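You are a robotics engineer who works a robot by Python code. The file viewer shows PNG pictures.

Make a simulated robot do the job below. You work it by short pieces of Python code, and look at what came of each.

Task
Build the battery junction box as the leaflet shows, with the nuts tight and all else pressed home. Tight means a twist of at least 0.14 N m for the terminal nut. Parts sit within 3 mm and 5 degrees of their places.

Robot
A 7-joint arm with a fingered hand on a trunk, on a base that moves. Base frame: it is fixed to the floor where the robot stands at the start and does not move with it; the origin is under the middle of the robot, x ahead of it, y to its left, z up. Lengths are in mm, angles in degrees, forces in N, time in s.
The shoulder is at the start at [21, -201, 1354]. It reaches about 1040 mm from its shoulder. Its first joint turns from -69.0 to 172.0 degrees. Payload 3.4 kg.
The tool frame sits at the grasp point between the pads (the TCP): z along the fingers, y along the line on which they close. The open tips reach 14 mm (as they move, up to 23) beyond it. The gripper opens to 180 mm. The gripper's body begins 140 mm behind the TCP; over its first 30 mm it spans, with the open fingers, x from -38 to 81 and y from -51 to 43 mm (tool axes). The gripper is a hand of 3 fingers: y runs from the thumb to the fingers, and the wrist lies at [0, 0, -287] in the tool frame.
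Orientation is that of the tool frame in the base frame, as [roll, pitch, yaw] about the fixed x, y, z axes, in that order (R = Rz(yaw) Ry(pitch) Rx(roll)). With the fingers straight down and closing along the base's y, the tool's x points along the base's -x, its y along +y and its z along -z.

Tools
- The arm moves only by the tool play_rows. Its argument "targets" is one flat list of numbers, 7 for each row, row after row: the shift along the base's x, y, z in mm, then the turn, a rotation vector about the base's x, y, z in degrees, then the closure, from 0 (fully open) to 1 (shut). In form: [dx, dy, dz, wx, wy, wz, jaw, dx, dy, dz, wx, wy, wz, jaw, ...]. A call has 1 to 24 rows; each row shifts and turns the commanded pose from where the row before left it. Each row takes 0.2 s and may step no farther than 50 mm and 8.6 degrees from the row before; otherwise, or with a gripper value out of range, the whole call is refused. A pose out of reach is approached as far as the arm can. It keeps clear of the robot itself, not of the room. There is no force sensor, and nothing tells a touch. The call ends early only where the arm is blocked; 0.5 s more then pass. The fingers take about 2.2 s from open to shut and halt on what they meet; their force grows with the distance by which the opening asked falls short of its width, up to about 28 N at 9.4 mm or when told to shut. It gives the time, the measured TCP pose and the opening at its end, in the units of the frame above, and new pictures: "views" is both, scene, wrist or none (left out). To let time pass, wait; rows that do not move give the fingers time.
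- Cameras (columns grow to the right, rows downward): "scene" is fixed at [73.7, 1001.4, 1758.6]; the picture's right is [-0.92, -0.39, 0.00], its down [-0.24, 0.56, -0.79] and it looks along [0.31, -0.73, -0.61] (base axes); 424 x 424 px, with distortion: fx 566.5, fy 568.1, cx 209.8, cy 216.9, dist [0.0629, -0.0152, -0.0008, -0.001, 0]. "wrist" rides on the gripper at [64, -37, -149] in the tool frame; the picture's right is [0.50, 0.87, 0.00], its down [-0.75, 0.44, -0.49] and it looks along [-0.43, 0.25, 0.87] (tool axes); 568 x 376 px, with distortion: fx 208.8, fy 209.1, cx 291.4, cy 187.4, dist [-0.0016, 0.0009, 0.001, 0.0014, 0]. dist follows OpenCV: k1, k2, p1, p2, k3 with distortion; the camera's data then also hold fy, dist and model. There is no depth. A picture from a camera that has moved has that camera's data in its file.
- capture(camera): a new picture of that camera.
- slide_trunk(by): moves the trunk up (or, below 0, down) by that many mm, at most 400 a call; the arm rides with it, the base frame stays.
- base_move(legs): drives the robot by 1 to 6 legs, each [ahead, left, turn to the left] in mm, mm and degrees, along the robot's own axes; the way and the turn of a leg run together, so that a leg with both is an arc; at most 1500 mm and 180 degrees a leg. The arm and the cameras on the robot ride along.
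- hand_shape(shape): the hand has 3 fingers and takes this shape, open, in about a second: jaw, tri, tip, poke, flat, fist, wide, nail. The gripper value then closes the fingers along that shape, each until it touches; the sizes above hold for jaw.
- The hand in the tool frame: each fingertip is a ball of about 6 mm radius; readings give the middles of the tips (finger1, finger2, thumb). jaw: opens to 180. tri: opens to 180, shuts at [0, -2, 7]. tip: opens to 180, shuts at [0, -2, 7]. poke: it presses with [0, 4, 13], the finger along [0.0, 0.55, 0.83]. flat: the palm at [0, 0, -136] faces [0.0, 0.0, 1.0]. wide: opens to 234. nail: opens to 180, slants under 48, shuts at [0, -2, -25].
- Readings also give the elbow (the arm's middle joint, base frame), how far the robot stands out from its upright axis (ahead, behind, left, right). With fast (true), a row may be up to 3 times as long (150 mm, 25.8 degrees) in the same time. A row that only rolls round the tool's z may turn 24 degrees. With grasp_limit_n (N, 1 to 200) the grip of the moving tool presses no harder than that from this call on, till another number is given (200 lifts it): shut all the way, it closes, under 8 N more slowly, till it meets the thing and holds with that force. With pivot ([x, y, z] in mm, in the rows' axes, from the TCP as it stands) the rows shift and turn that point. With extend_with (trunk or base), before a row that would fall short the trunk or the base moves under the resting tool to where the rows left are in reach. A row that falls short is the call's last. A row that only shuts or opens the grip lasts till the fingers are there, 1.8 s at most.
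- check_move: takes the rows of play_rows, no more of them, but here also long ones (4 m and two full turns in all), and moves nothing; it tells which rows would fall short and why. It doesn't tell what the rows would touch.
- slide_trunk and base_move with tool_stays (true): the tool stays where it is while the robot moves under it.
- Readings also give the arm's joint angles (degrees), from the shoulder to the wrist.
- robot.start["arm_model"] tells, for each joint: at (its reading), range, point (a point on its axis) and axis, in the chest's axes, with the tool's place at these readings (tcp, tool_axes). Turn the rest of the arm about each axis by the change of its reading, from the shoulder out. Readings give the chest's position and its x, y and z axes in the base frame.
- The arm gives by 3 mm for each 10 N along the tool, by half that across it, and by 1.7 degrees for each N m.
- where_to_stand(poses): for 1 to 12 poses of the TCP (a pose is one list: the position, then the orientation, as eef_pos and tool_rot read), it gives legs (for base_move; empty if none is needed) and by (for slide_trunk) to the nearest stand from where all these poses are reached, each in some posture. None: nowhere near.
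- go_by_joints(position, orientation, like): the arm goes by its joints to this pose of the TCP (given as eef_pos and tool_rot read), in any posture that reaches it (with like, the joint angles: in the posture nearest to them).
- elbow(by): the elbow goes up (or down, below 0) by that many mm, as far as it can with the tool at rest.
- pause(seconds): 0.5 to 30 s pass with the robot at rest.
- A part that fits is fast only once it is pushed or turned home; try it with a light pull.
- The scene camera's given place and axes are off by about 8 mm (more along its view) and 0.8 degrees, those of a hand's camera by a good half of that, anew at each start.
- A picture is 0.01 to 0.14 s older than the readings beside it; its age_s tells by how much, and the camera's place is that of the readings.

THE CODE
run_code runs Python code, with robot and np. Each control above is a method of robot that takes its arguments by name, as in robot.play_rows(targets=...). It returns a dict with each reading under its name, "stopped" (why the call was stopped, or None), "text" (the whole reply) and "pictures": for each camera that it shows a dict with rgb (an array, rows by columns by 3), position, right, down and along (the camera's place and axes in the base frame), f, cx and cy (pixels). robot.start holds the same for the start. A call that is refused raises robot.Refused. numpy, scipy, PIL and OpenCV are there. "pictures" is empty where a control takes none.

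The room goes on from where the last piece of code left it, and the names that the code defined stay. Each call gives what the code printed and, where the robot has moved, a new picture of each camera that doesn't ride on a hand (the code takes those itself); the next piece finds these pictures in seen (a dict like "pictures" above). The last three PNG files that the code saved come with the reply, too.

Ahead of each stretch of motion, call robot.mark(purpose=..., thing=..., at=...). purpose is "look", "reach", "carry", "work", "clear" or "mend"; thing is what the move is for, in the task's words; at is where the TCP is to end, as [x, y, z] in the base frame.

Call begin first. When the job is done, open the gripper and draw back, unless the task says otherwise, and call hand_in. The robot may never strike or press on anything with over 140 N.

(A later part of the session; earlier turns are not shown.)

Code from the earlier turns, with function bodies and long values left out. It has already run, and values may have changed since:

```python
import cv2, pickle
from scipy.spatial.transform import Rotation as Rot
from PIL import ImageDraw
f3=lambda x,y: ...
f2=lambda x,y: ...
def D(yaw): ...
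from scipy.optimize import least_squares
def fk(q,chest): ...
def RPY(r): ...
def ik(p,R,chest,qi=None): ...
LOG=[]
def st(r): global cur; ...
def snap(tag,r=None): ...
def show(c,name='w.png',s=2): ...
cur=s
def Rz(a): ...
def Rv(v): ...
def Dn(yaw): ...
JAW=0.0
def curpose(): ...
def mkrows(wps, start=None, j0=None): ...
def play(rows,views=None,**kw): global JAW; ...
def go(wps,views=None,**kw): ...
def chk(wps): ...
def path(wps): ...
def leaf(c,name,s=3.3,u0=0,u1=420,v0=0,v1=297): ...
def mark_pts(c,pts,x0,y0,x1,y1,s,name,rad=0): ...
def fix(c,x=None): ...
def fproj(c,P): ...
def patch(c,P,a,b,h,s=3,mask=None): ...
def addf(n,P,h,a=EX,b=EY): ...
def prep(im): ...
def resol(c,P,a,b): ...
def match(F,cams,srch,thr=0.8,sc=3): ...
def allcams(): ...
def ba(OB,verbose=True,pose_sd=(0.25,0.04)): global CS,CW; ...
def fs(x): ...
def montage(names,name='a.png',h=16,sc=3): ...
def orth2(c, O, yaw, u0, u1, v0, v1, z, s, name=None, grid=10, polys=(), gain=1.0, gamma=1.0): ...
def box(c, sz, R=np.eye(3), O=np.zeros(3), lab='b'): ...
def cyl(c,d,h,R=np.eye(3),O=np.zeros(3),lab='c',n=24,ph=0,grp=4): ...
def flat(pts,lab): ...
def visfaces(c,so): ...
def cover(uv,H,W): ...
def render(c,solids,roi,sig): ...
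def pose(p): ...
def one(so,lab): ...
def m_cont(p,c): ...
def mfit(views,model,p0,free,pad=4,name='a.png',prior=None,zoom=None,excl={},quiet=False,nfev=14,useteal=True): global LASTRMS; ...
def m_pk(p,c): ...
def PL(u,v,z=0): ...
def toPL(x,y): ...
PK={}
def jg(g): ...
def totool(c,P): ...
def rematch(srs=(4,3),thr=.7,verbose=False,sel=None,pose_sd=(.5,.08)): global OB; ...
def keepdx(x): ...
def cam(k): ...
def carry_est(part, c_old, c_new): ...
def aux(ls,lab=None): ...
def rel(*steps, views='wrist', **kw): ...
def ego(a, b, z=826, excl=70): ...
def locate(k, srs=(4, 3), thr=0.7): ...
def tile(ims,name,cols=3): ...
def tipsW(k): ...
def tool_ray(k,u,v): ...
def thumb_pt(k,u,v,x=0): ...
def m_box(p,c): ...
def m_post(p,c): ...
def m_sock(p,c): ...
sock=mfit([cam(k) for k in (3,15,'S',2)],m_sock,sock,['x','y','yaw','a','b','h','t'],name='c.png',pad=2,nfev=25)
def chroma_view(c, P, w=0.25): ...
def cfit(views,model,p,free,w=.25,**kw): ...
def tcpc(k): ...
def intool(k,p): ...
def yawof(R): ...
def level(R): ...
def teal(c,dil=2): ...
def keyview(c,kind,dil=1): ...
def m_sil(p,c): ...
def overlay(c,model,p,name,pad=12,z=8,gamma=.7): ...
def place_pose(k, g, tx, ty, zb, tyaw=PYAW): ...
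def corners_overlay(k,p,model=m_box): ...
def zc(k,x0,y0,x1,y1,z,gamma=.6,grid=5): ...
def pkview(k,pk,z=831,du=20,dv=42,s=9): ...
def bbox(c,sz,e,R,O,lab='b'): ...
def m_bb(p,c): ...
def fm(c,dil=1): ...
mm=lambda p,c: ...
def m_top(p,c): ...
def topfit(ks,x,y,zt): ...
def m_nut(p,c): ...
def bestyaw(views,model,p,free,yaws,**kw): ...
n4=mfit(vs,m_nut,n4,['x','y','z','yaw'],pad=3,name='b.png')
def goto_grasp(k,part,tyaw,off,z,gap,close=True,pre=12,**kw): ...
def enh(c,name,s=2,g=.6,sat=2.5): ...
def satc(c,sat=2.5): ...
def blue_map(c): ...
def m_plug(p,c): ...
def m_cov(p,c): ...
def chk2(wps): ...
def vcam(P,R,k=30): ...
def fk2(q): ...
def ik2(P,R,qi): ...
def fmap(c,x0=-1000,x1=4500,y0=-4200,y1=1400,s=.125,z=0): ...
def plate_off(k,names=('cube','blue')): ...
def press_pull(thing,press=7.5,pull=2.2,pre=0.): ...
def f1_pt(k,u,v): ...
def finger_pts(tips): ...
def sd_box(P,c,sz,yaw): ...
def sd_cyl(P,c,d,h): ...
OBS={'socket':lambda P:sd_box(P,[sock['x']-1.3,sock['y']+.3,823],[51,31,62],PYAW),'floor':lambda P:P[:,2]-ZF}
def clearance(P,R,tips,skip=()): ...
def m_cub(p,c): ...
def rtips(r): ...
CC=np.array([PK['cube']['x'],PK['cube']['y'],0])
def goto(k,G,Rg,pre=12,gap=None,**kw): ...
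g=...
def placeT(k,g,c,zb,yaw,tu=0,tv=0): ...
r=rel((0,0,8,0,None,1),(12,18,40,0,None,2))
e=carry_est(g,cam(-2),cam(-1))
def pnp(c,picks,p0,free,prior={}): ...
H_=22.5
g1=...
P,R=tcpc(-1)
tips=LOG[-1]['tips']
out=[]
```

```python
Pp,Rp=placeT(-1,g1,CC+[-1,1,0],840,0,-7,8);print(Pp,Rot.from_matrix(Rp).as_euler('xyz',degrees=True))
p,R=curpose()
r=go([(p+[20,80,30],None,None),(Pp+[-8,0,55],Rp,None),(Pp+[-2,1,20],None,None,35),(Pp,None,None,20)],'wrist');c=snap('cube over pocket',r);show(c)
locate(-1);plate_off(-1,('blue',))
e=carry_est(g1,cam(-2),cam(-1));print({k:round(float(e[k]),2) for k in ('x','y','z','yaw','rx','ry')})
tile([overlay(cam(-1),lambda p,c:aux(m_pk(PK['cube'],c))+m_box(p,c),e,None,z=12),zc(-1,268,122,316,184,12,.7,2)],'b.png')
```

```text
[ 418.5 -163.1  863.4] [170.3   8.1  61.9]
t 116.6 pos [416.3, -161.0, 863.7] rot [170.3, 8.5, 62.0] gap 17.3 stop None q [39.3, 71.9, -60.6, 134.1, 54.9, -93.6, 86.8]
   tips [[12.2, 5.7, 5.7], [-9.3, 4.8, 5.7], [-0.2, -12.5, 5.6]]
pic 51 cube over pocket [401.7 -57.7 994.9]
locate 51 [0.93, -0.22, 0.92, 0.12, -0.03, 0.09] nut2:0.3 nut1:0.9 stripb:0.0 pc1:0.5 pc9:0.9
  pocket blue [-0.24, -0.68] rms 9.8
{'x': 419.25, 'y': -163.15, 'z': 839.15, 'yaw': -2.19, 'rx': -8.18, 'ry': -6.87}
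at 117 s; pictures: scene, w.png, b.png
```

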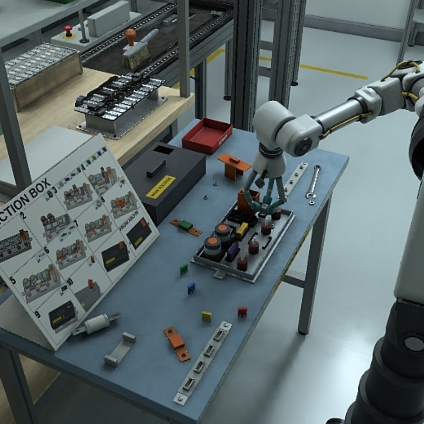

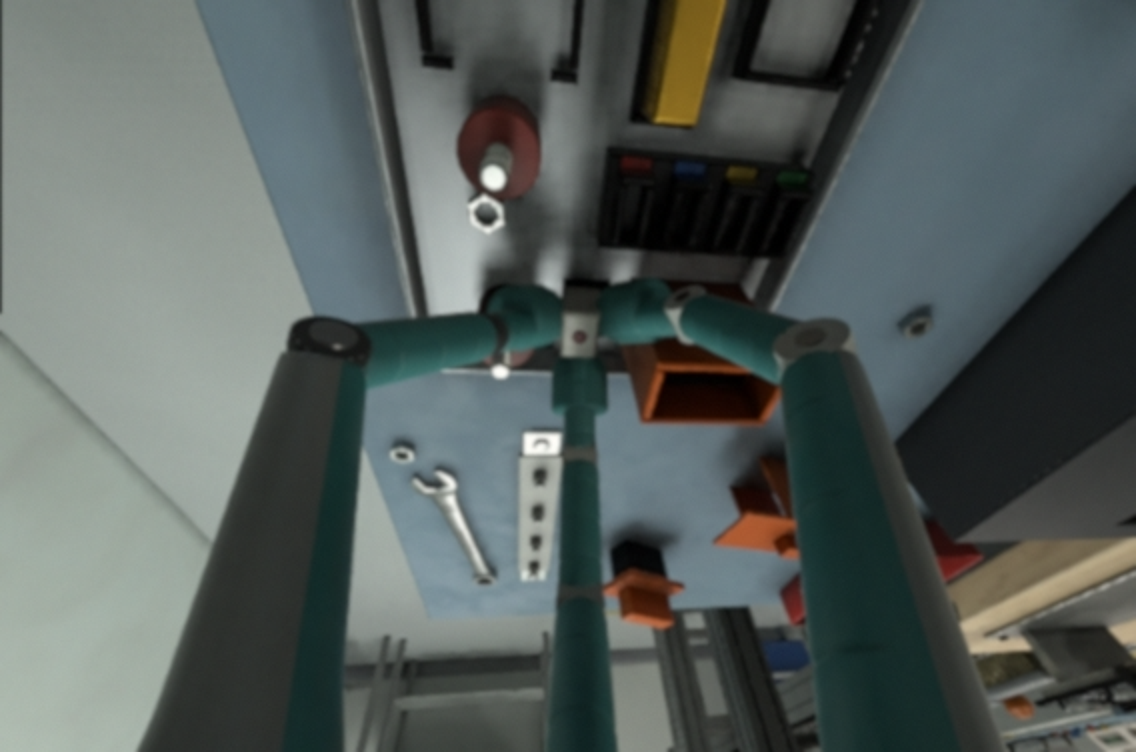

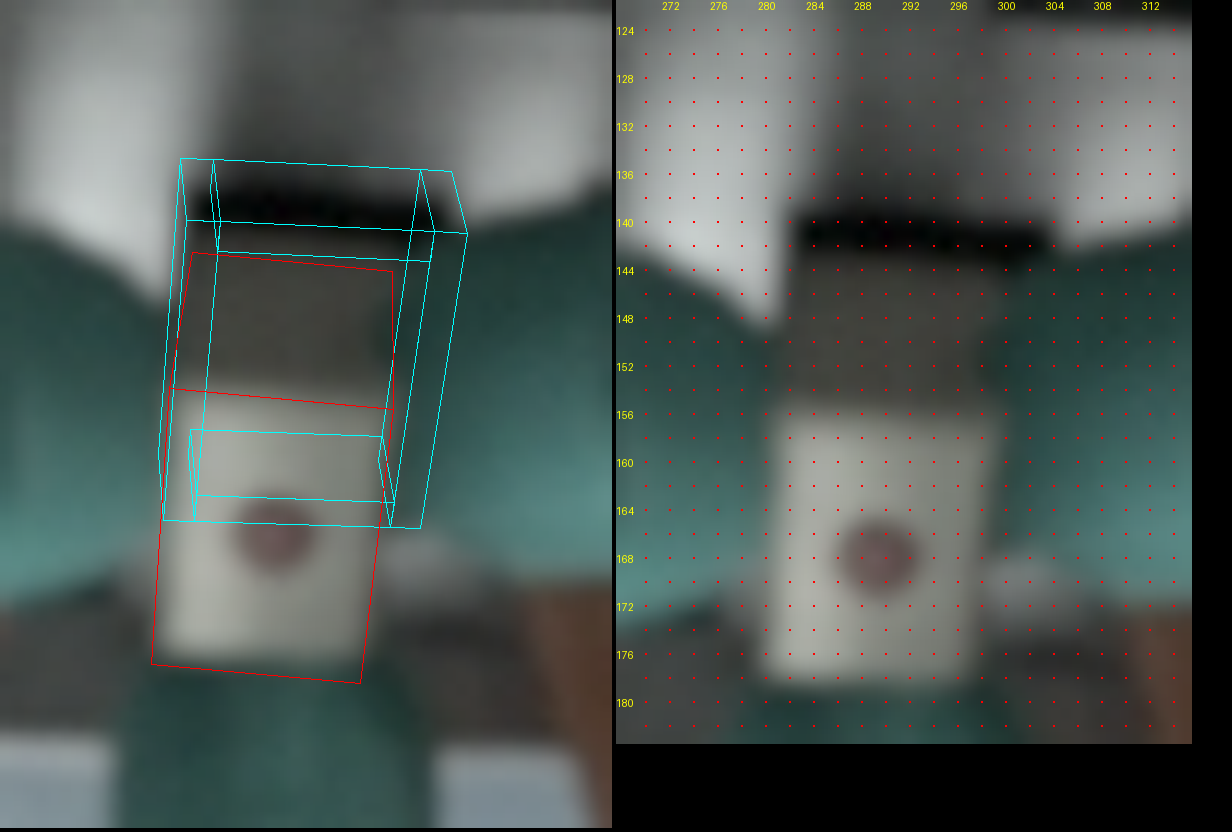

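```python
PK['cube']=mfit([cam(k) for k in (3,4,15,21,22)],m_pk,dict(PK['cube'],z=825.3),['x','y','z','h','a','b'],name=None,pad=2)
PK['blue']=mfit([cam(k) for k in (3,4,9,10,43)],m_pk,dict(PK['blue'],z=825.3),['x','y','z','h','a','b'],name=None,pad=2)
plate_off(-1,('blue',))
g2=pnp(cam(-1),[((-7,10,H_),(280.7,155.2)),((7,10,H_),(299.8,156)),((-7,-10,H_),(279.3,178)),((7,-10,H_),(297,178.5)),((-7,10,0),(282,142.9)),((0,0,H_),(289.4,167.9))],e,['x','y','z','yaw','rx','ry'],dict(z=(839.2,.7)))
pk=PK['cube'];Rk,Ok=pose(pk);a,b=pk['a']/2+2.4,pk['b']/2+2.4
print('pocket outer foot corners',fproj(cam(-1),np.array([[-a,b,0],[a,b,0],[-a,b,pk['h']],[a,b,pk['h']]])@Rk.T+Ok).round(1).tolist())
n4b=mfit([cam(-1)],m_nut,n4,['x','y','yaw'],pad=2,name=None);print(n4['x'],n4['y'])
print(LOG[-1]['rgb'][132:148,284:300,1].mean(1).round(),LOG[-1]['rgb'][140:142,276:310,1].mean(0).round())
```

```text
x=422.18(0.02) y=-166.92(0.05) z=822.71(0.10) h=9.63(0.10) a=15.91(0.03) b=21.36(0.05) rms 21.75
x=484.85(0.02) y=-61.59(0.03) z=823.42(0.12) h=9.71(0.16) a=30.08(0.04) b=29.60(0.05) rms 13.27
  pocket blue [-0.47, -0.66] rms 9.7
{'x': 418.78, 'y': -161.22, 'z': 839.17, 'yaw': -1.5, 'rx': -6.41, 'ry': -4.93} res [ 0.1 -0.1 -0.2  0.3  0.3 -0.1  0.1  0.5 -0.2 -0.1 -0.1 -0.4]
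pocket outer foot corners [[281.3, 136.7], [304.3, 137.8], [281.8, 142.2], [305.7, 143.2]]
x=382.42(0.04) y=-124.12(0.04) yaw=29.02(0.88) rms 15.11
382.810645376233 -125.10525169301714
[48. 46. 44. 42. 38. 34. 29. 19.  7.  2.  4. 12. 23. 30. 33. 35.] [180. 173. 167. 159. 140.  97.  48.  16.   5.   4.   3.   2.   2.   2.   2.   2.   2.   2.   4.   5.   7.   8.  12.  12.  12.  14.  16.  25.  48.  78. 100.
 105. 104. 100.]
at 117 s; pictures: none, as the robot has not moved
```

```python
CC=np.array([421.8,-166.8,0]);Pp,Rp=placeT(-1,g2,CC,835.8,0,-7,8);print([(n,round(float(d),1)) for n,d in clearance(Pp,Rp,LOG[-1]['tips'])])
r=goto(-1,Pp,Rp,0);c=snap('cube at rim',r);locate(-1);plate_off(-1,('blue',))
e=carry_est(g2,cam(-2),cam(-1));print({k:round(float(e[k]),2) for k in ('x','y','z','yaw','rx','ry')})
tile([overlay(cam(-1),lambda p,c:aux(m_pk(PK['cube'],c))+m_box(p,c),e,None,z=12),zc(-1,268,122,316,184,12,.7,2)],'b.png')
```

```text
[('socket', -0.2), ('post4', 4.3), ('stud4', 10.4)]
d [ 2.2 -4.9 -3.5] w [-1.7 -2.  -1.2]
t 117.2 pos [420.1, -163.4, 863.0] rot [167.8, 8.6, 60.5] gap 17.3 stop None q [38.4, 71.8, -61.3, 134.6, 51.4, -93.6, 88.9]
   tips [[12.6, 5.4, 6.2], [-9.3, 4.8, 5.7], [-0.3, -12.8, 6.5]]
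pic 52 cube at rim [402.9 -57.2 989.7]
locate 52 [-0.9, -0.99, 1.02, 0.11, -0.05, 0.01] nut2:0.3 nut1:0.8 stripb:0.1 pc1:0.3
  pocket blue [-1.05, -0.76] rms 7.7
{'x': 422.09, 'y': -164.75, 'z': 836.73, 'yaw': -2.06, 'rx': -7.9, 'ry': -7.08}
at 117 s; pictures: scene, b.png
```

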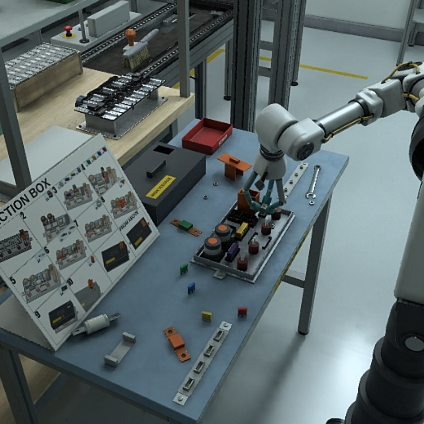

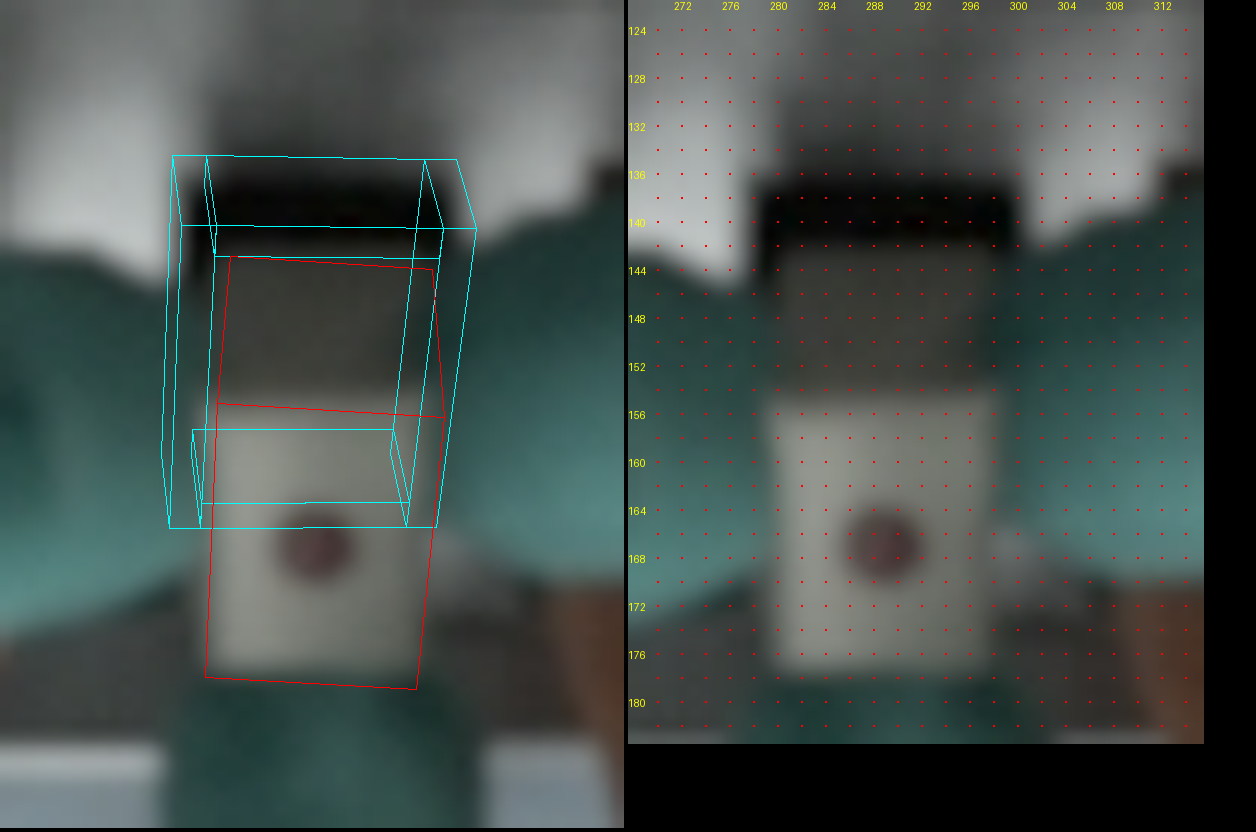

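```python
ego(-2,-1)
g3=pnp(cam(-1),[((-7,10,H_),(279,154.7)),((7,10,H_),(298.7,154.5)),((-7,-10,H_),(279.3,177.3)),((7,-10,H_),(297.3,177.2)),((-7,10,0),(280.2,142)),((0,0,H_),(288.8,167))],e,['x','y','z','yaw','rx','ry'],dict(z=(836.7,.7)))
P,R=tcpc(-1);print(P,[(n,round(float(d),1)) for n,d in clearance(P,R,LOG[-1]['tips'])])
sk=mfit([fm(cam(-1))],m_sock,dict(sock,x=sock['x']-1.3),['x','y'],name=None,pad=1,useteal=False)
F=finger_pts(LOG[-1]['tips']);Wp=F[:,:3]@R.T+P;dd=OBS['socket'](Wp.copy())-F[:,3];i=dd.argmin();print(i,Wp[i],dd[:28].round(1))
I=zc(-1,230,110,430,230,6,.7,0);d=ImageDraw.Draw(I)
for q_,f_ in zip(Wp[::3],F[::3]):
    u,v=fproj(cam(-1),q_)[0];rr=f_[3]*208/((q_-cam(-1)['position'])@cam(-1)['along'])*6;x,y=(u-229.5)*6,(v-109.5)*6;d.ellipse([x-rr,y-rr,x+rr,y+rr],outline=(255,0,0))
I.save('a.png')
```

```text
ego 51->52 TCP shift [2.27, -2.59, -2.08] turn [-1.47, -2.11, -1.11] n 83 med 0.22
{'x': 421.2, 'y': -163.3, 'z': 836.79, 'yaw': 0.57, 'rx': -7.26, 'ry': -5.77} res [ 0.3 -0.1 -0.3  0.3  0.3  0.1  0.   0.3 -0.1 -0.1 -0.2 -0.5]
[ 419.2 -163.2  861.3] [('socket', 1.8), ('post4', 5.8), ('stud4', 12.1)]
x=465.93(0.06) y=-168.76(0.04) rms 19.03
5 [ 435.9 -148.6  868.9] [ 6.4  5.4  3.2  2.4  1.9  1.8  2.1  2.8  3.8  5.   6.3  7.8  9.8 12.2 14.8 17.6 20.5 23.4 26.4 29.5 32.6 35.7 38.9 42.  43.4 46.6 49.7 52.9]
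at 117 s; pictures: a.png
```

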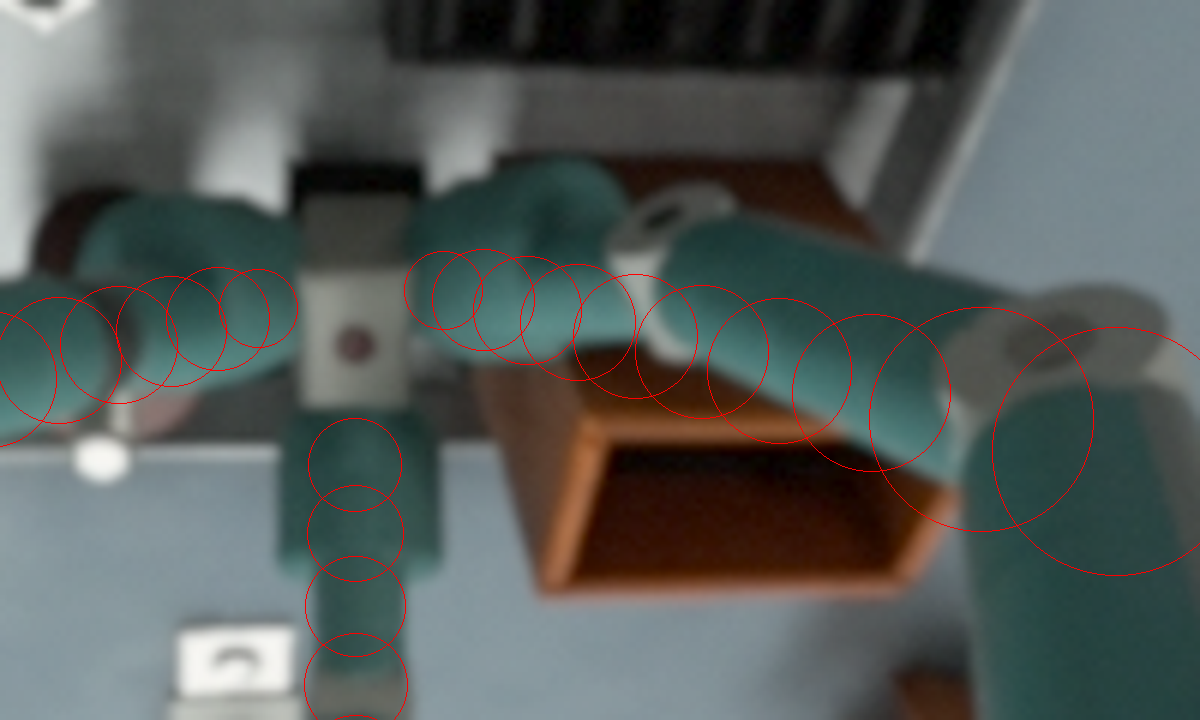

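```python
import inspect
print(g3, CC, JAW, cur['fingertips'], cur['joint angles'])
from PIL import Image
Image.fromarray(cv2.resize(LOG[52]['rgb'],None,fx=2,fy=2,interpolation=cv2.INTER_CUBIC)).save('a.png')
```

```text
{'x': 421.2021532134598, 'y': -163.29976385701758, 'z': 836.7905390538139, 'yaw': 0.5734564970789451, 'a': 14, 'b': 20, 'h': 22.513893133505498, 'e': 0.8, 'rx': -7.263637403042131, 'ry': -5.766197284905475} [ 421.8 -166.8    0. ] 0.9380281690140845 [[12.6, 5.4, 6.2], [-9.3, 4.8, 5.7], [-0.3, -12.8, 6.5]] [38.4, 71.8, -61.3, 134.6, 51.4, -93.6, 88.9]
at 117 s; pictures: a.png
```

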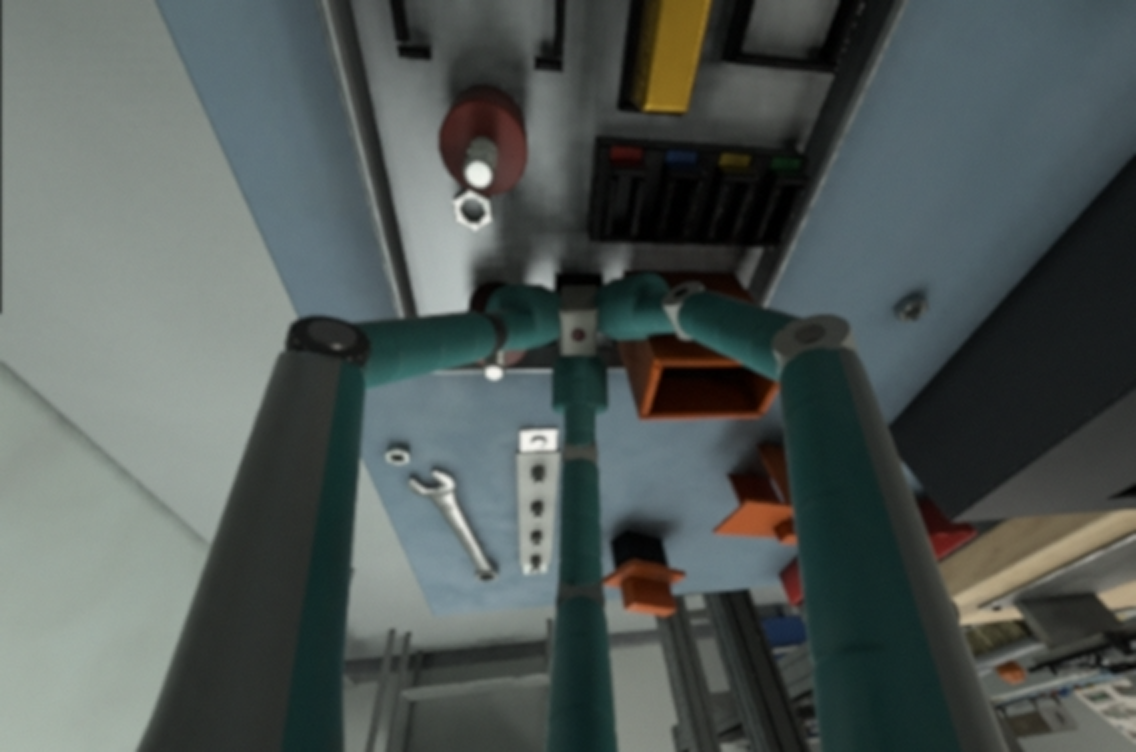

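```python
P,R=tcpc(52);tips=np.array(cur['fingertips']);print(P,clearance(P,R,tips))
print(OBS.keys())
for tu in (-6,-10,-14,-18):
  for tv in (6,10,14,18):
    for zb in (831,):
        G,Rg=placeT(52,g3,CC+[-.5,-.5,0],zb,0,tu,tv);print(tu,tv,zb,G.round(1),Rot.from_matrix(Rg).as_euler('xyz',degrees=True).round(1),[(n,round(d,1)) for n,d in clearance(G,Rg,tips)])
zc(52,240,120,360,220,9,.55,10).save('a.png')
```

```text
[ 419.2 -163.2  861.3] [('socket', np.float64(1.7833060988967455)), ('post4', np.float64(5.81622799946349)), ('stud4', np.float64(12.127960657729439))]
dict_keys(['socket', 'floor', 'post1', 'stud1', 'post2', 'stud2', 'post3', 'stud3', 'post4', 'stud4', 'contL', 'contR', 'wN', 'wF', 'wL', 'wR', 'block'])
-6 6 831 [ 419.2 -167.6  855.5] [168.3   7.3  57.3] [('socket', np.float64(-2.2)), ('post4', np.float64(2.4)), ('stud4', np.float64(9.9))]
-6 10 831 [ 419.3 -165.9  855.5] [166.3  10.8  56.8] [('socket', np.float64(-0.9)), ('post4', np.float64(3.3)), ('stud4', np.float64(11.4))]
-6 14 831 [ 419.4 -164.2  855.3] [164.2  14.2  56.1] [('socket', np.float64(0.2)), ('post4', np.float64(4.3)), ('stud4', np.float64(12.7))]
-6 18 831 [ 419.5 -162.5  855. ] [162.   17.6  55.3] [('socket', np.float64(1.1)), ('post4', np.float64(5.2)), ('stud4', np.float64(13.7))]
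-10 6 831 [ 417.5 -167.5  855.3] [164.8   5.3  57.2] [('socket', np.float64(0.2)), ('post4', np.float64(0.8)), ('stud4', np.float64(8.6))]
-10 10 831 [ 417.6 -165.8  855.2] [162.8   8.7  56.6] [('socket', np.float64(1.4)), ('post4', np.float64(1.8)), ('stud4', np.float64(10.1))]
-10 14 831 [ 417.7 -164.1  855.1] [160.7  12.1  55.8] [('socket', np.float64(2.3)), ('post4', np.float64(3.0)), ('stud4', np.float64(11.4))]
-10 18 831 [ 417.8 -162.4  854.8] [158.5  15.5  55. ] [('socket', np.float64(3.0)), ('post4', np.float64(4.1)), ('stud4', np.float64(12.6))]
-14 6 831 [ 415.8 -167.5  855. ] [161.4   3.3  57.1] [('post4', np.float64(-0.5)), ('socket', np.float64(3.0)), ('stud4', np.float64(7.5))]
-14 10 831 [ 415.9 -165.8  854.9] [159.3   6.7  56.5] [('post4', np.float64(0.6)), ('socket', np.float64(3.8)), ('stud4', np.float64(9.0))]
-14 14 831 [ 416.  -164.1  854.8] [157.2  10.1  55.7] [('post4', np.float64(1.8)), ('socket', np.float64(4.5)), ('stud4', np.float64(10.3))]
-14 18 831 [ 416.1 -162.4  854.5] [155.   13.4  54.7] [('post4', np.float64(3.0)), ('socket', np.float64(5.0)), ('stud4', np.float64(11.5))]
-18 6 831 [ 414.2 -167.4  854.5] [157.9   1.3  57.2] [('post4', np.float64(-1.8)), ('socket', np.float64(5.9)), ('stud4', np.float64(6.6))]
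-18 10 831 [ 414.3 -165.7  854.5] [155.9   4.7  56.5] [('post4', np.float64(-0.4)), ('socket', np.float64(6.4)), ('stud4', np.float64(8.1))]
-18 14 831 [ 414.3 -164.   854.3] [153.8   8.1  55.6] [('post4', np.float64(0.8)), ('socket', np.float64(6.8)), ('stud4', np.float64(9.3))]
-18 18 831 [ 414.4 -162.4  854.1] [151.6  11.4  54.6] [('post4', np.float64(2.0)), ('socket', np.float64(7.1)), ('stud4', np.float64(10.5))]
at 117 s; pictures: a.png
```

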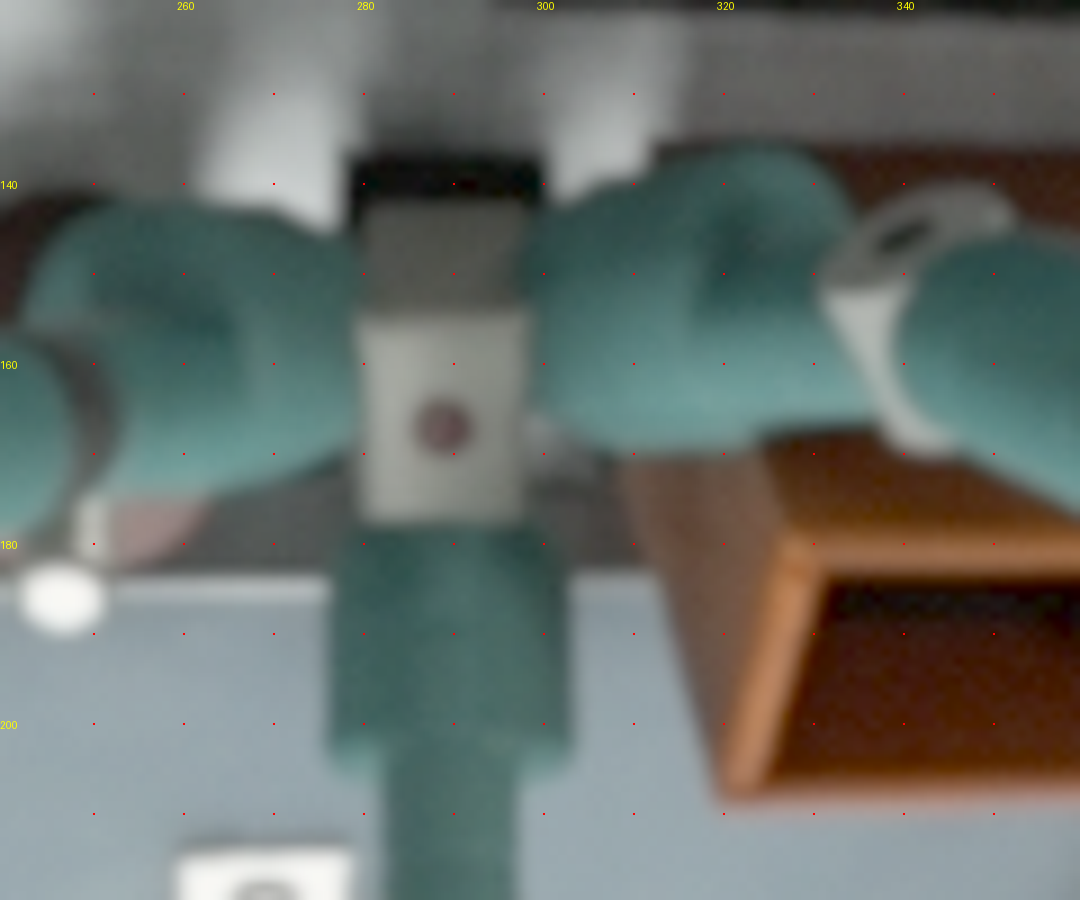

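```python
G,Rg=placeT(52,g3,CC+[0.1,-1.2,0],838,0,-13,14)
robot.mark(purpose='carry',thing='white cube',at=[float(v) for v in G])
P,R=tcpc(52);d=G-P-np.array([0,-2.0,-1.2]);w=Rot.from_matrix(Rg@R.T).as_rotvec(degrees=True);print(d,w)
r=rel((d[0],d[1],d[2],w,None,3),(0,0,0));snap('cube leaned',r);locate(-1)
g4=carry_est(g3,cam(52),cam(-1));print({k:round(v,1) for k,v in g4.items()})
print(cur['fingertips'],tcpc(-1)[0],G)
zc(-1,240,110,360,210,9,.55,10).save('a.png');show(LOG[-1],'w.png')
```

```text
[-2.2  0.4  1.8] [-6.9 -7.1 -3.1]
t 118.5 pos [416.8, -163.9, 863.2] rot [157.7, 10.8, 55.3] gap 17.7 stop None q [35.2, 69.4, -65.4, 138.2, 36.4, -99.1, 98.3]
   tips [[12.3, 4.1, 6.7], [-8.5, 4.0, 5.9], [-0.3, -12.8, 6.5]]
pic 53 cube leaned [392.5 -42.1 972.8]
locate 53 [-2.29, -1.25, -0.63, 0.06, -0.08, 0.05] nut2:0.0 nut1:0.3
{'x': np.float64(421.0), 'y': np.float64(-166.2), 'z': np.float64(838.0), 'yaw': np.float64(-1.4), 'a': 14, 'b': 20, 'h': 22.5, 'e': 0.8, 'rx': np.float64(-14.4), 'ry': np.float64(-13.2)}
[[12.3, 4.1, 6.7], [-8.5, 4.0, 5.9], [-0.3, -12.8, 6.5]] [ 414.5 -162.5  861.9] [ 417.  -164.8  861.9]
at 118 s; pictures: scene, a.png, w.png
```

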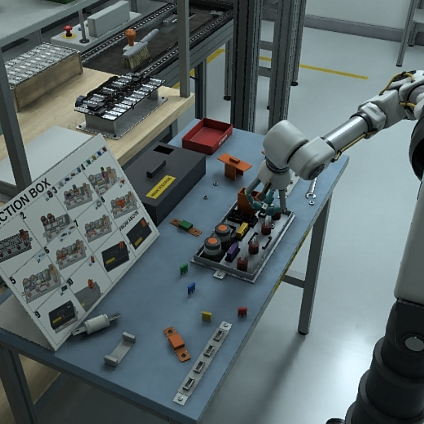

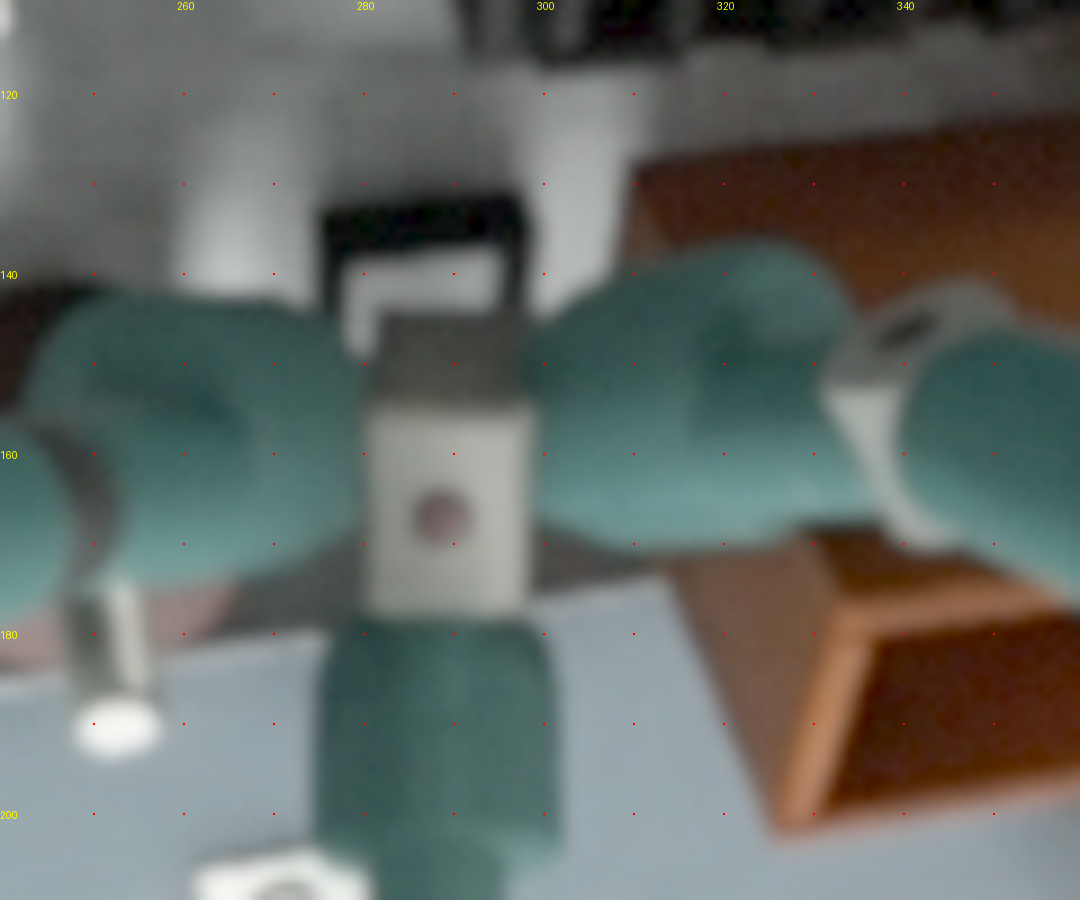

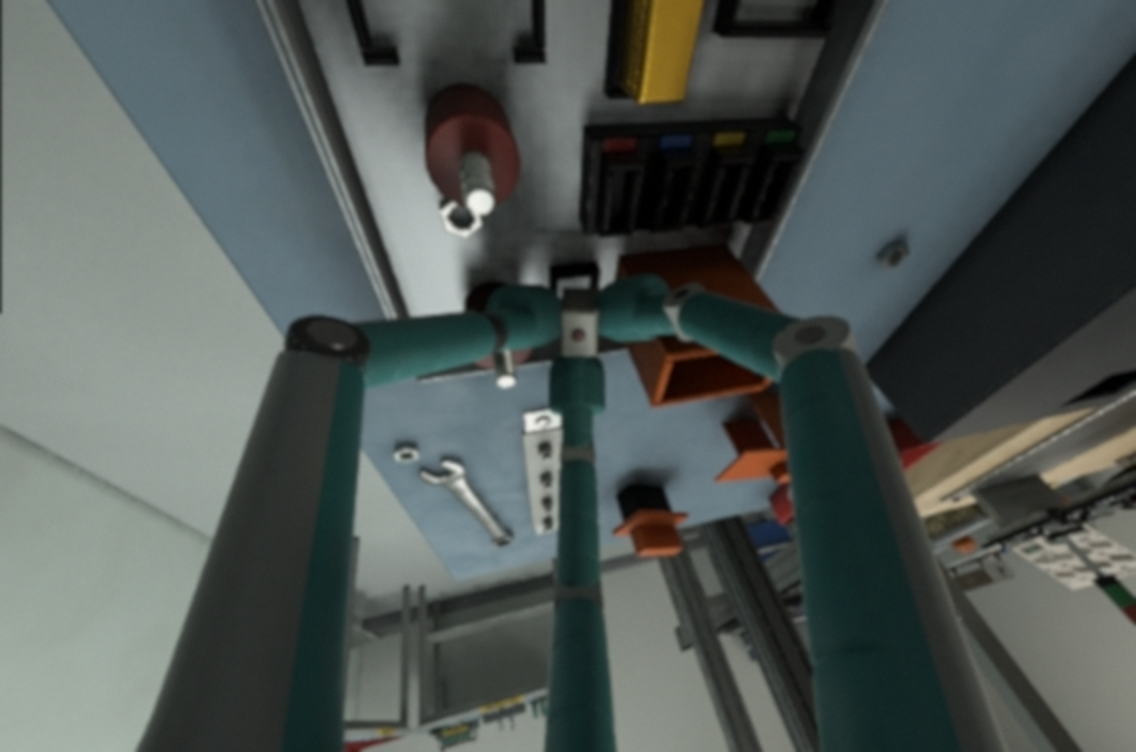

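```python
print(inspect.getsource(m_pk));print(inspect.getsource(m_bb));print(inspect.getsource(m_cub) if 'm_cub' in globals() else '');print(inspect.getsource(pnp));print(PK['cube'])
c=cam(53)
A=overlay(c,m_box,g4,None,pad=14,z=14,gamma=.6);B=overlay(c,m_pk,PK['cube'],None,pad=14,z=14,gamma=.6)
tile([A,B],'a.png')
```

```text
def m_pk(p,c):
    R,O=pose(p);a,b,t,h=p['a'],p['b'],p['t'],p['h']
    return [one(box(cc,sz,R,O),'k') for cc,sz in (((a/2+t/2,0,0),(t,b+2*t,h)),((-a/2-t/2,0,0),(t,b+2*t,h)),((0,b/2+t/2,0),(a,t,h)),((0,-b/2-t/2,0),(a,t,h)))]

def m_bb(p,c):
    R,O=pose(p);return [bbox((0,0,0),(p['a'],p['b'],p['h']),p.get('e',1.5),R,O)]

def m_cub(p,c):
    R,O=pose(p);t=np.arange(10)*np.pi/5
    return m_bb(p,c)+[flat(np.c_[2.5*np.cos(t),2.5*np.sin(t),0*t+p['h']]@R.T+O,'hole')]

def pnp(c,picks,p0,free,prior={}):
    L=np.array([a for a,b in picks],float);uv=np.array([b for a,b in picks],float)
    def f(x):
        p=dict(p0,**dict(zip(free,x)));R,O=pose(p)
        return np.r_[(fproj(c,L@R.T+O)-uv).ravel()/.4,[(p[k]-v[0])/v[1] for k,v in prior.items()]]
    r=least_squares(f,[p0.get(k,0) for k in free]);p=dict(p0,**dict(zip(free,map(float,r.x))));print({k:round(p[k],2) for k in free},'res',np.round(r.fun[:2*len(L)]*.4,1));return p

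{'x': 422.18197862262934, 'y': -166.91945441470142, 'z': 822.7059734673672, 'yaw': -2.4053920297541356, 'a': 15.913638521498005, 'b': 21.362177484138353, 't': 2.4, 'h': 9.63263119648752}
at 118 s; pictures: a.png
```

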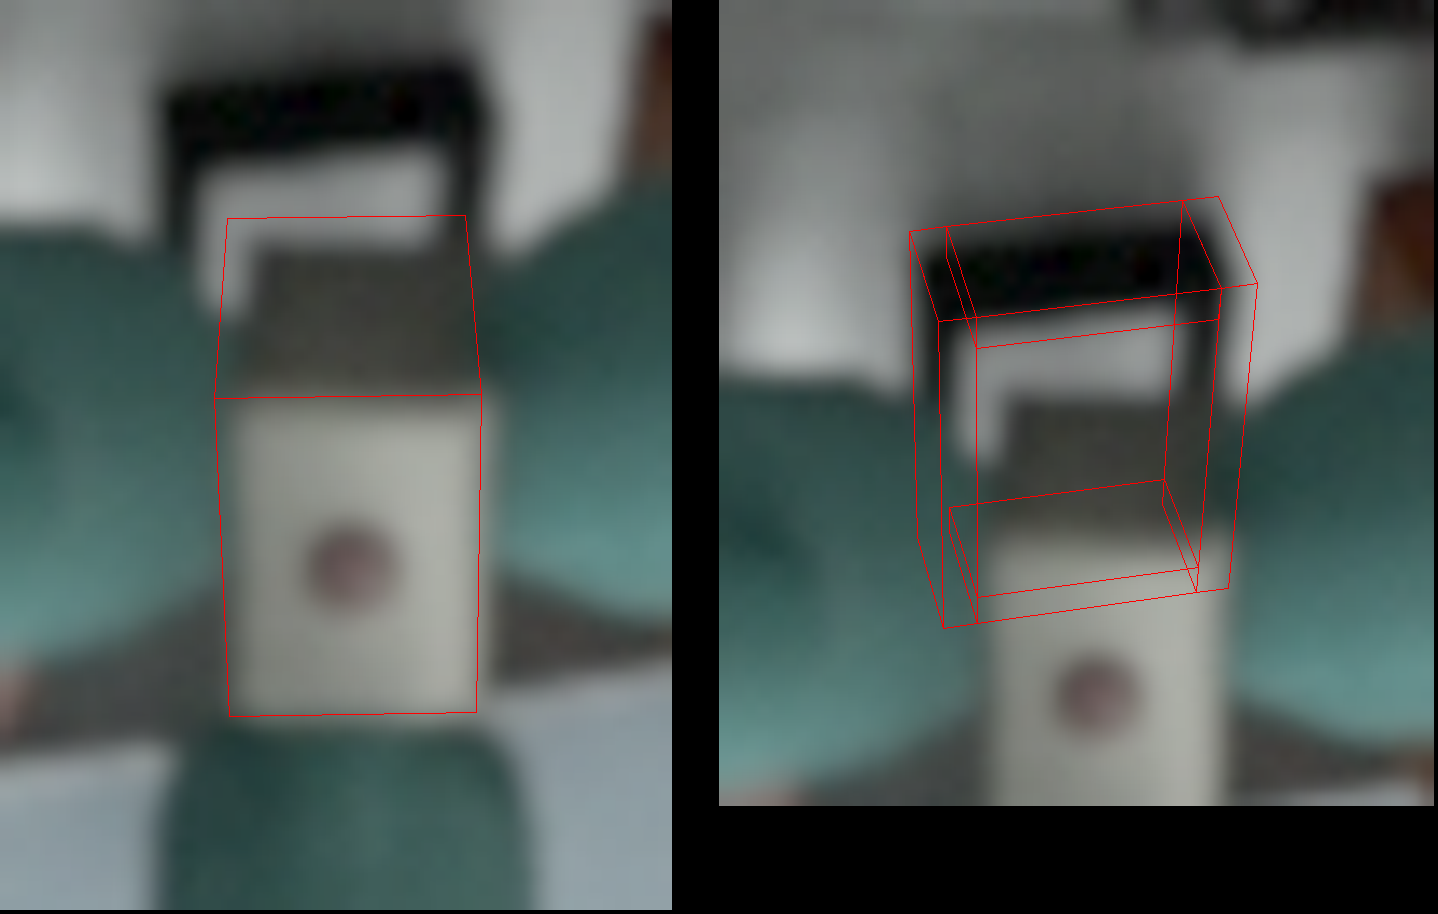

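```python
c=cam(53)
cubepoly=[(279,143),(300,143),(300,180),(279,180)]
pk=mfit([fm(c)],m_pk,PK['cube'],['x','y'],name='b.png',pad=3,excl={0:[cubepoly]})
h=g4['h']
# camera looks toward -v: picture left = -u, picture up(near) = +v
picks=[((-7,10,h),(280.1,154.5)),((7,10,h),(298.6,154.4)),((7,-10,h),(298.2,178.2)),((-7,-10,h),(280.4,178.3)),((-7,10,0),(281.7,144.2)),((7,10,0),(297.8,144.3)),((0,0,h),(288.6,167.0))]
g5=pnp(c,picks,g4,['x','y','z','yaw','rx','ry'],prior={'z':(838,1.0)})
g6=mfit([fm(c)],m_cub,g5,['x','y','z','yaw','rx','ry'],name='a.png',pad=2,prior={'z':(838,1.0)})
```

```text
x=421.40(0.09) y=-166.16(0.09) rms 10.29
{'x': 422.07, 'y': -169.22, 'z': 838.03, 'yaw': -2.4, 'rx': -19.48, 'ry': -14.97} res [-0.3  0.  -0.   0.2 -0.2  0.1  0.  -0.2 -0.3  0.1  0.3  0.1  0.6 -0.2]
x=423.43(0.16) y=-173.75(0.45) z=830.45(0.44) yaw=-2.49(0.52) rx=-12.55(0.73) ry=-16.88(0.42) rms 10.87
at 118 s; pictures: b.png, a.png
```

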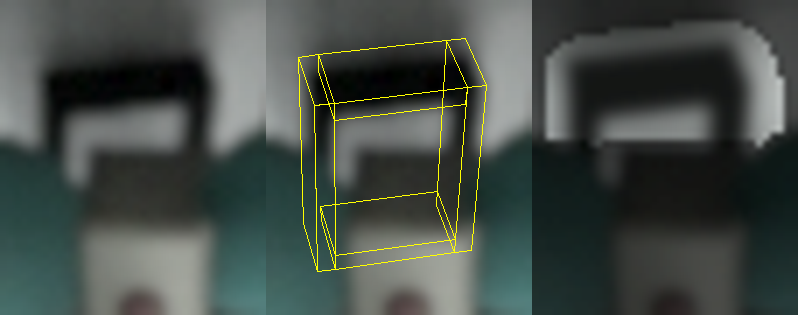

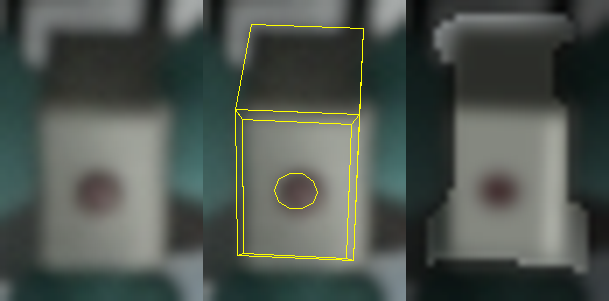

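```python
P,R=tcpc(53);tips=np.array(LOG[53]['tips'])
for z0 in (836,838,840):
    g=pnp(c,picks,g4,['x','y','z','yaw','rx','ry'],prior={'z':(z0,.05)});Rp,O=pose(g);print(((tips@R.T+P-O)@Rp).round(1).tolist())
print(clearance(P,R,tips))
for tu,tv in ((-15,19),(-13,16),(-12,14),(-10,12)):
    G,Rg=placeT(53,g5,np.array([421.4,-166.2,0])+[.6,-.7,0],832,0,tu,tv);print(tu,tv,(G-P).round(1),Rot.from_matrix(Rg@R.T).as_rotvec(degrees=True).round(1),[(n,round(d,1)) for n,d in clearance(G,Rg,tips)])
```

```text
{'x': 422.53, 'y': -170.98, 'z': 836.0, 'yaw': -2.39, 'rx': -18.97, 'ry': -14.91} res [-0.2  0.2 -0.2  0.4 -0.3 -0.2  0.2 -0.5 -0.2  0.2  0.1  0.2  0.6 -0.3]
[[8.3, 7.5, 21.2], [-2.1, -10.5, 22.8], [-12.6, 4.9, 22.0]]
{'x': 422.08, 'y': -169.25, 'z': 838.0, 'yaw': -2.4, 'rx': -19.47, 'ry': -14.96} res [-0.3  0.  -0.   0.2 -0.2  0.1  0.  -0.2 -0.3  0.1  0.3  0.1  0.6 -0.2]
[[8.3, 6.3, 18.8], [-2.1, -11.6, 20.2], [-12.6, 3.8, 19.6]]
{'x': 421.63, 'y': -167.52, 'z': 840.0, 'yaw': -2.41, 'rx': -20.0, 'ry': -15.02} res [-0.5 -0.2  0.1  0.  -0.   0.4 -0.1  0.1 -0.4 -0.   0.4 -0.   0.6 -0.2]
[[8.2, 5.2, 16.3], [-2.2, -12.7, 17.6], [-12.7, 2.8, 17.1]]
[('post4', np.float64(3.032678387675907)), ('socket', np.float64(7.218466903928815)), ('stud4', np.float64(10.578837357960847))]
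-15 19 [-0.1  2.2 -6. ] [ 0.5 -0.  -0.2] [('post4', np.float64(3.7)), ('socket', np.float64(8.1)), ('stud4', np.float64(12.2))]
-13 16 [ 0.7  0.8 -5.4] [ 3.6  1.8 -0.2] [('post4', np.float64(3.4)), ('socket', np.float64(6.5)), ('stud4', np.float64(11.9))]
-12 14 [ 1.1 -0.  -5.2] [ 5.6  2.7 -0.1] [('post4', np.float64(3.1)), ('socket', np.float64(5.5)), ('stud4', np.float64(11.5))]
-10 12 [ 1.9 -1.  -4.8] [ 7.7  4.6 -0.2] [('post4', np.float64(3.1)), ('socket', np.float64(3.8)), ('stud4', np.float64(11.4))]
at 118 s; pictures: none, as the robot has not moved
```

```python
g5=pnp(c,picks,g4,['x','y','z','yaw','rx','ry'],prior={'z':(839,.05)})
G,Rg=placeT(53,g5,np.array([421.4,-166.2,0])+[.4,-1.0,0],833,0,-11.5,14)
robot.mark(purpose='carry',thing='white cube',at=[float(v) for v in G])
d=G-P;w=Rot.from_matrix(Rg@R.T).as_rotvec(degrees=True);print(d,w)
r=rel((d[0],d[1],d[2]+4,w,None,2),(0,0,-4,0,None,2),(0,0,0));snap('cube foot in',r);locate(-1)
g6=carry_est(g5,cam(53),cam(-1));print({k:round(float(v),1) for k,v in g6.items()})
print(cur['fingertips'],tcpc(-1)[0],G)
zc(-1,250,115,330,195,11,.55,10).save('a.png');show(LOG[-1],'w.png')
```

```text
{'x': 421.85, 'y': -168.38, 'z': 839.0, 'yaw': -2.4, 'rx': -19.74, 'ry': -14.99} res [-0.4 -0.1  0.   0.1 -0.1  0.2 -0.1 -0.  -0.4  0.   0.4  0.   0.6 -0.2]
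[ 1.3 -1.2 -5.1] [ 5.9  3.2 -0.1]
t 119.6 pos [417.5, -164.7, 859.4] rot [163.7, 7.5, 56.6] gap 18.2 stop None q [35.7, 72.4, -62.0, 136.3, 45.4, -92.6, 94.7]
   tips [[12.3, 3.3, 6.0], [-8.5, 4.0, 5.9], [-0.3, -12.8, 6.5]]
pic 54 cube foot in [397.4 -56.4 982.2]
locate 54 [-0.46, -2.65, -0.87, 0.07, -0.03, 0.01] nut2:0.1 nut1:0.2
{'x': 421.2, 'y': -166.6, 'z': 834.0, 'yaw': -0.9, 'a': 14.0, 'b': 20.0, 'h': 22.5, 'e': 0.8, 'rx': -14.0, 'ry': -11.3}
[[12.3, 3.3, 6.0], [-8.5, 4.0, 5.9], [-0.3, -12.8, 6.5]] [ 417.3 -162.   858. ] [ 415.8 -163.7  856.8]
at 120 s; pictures: scene, a.png, w.png
```

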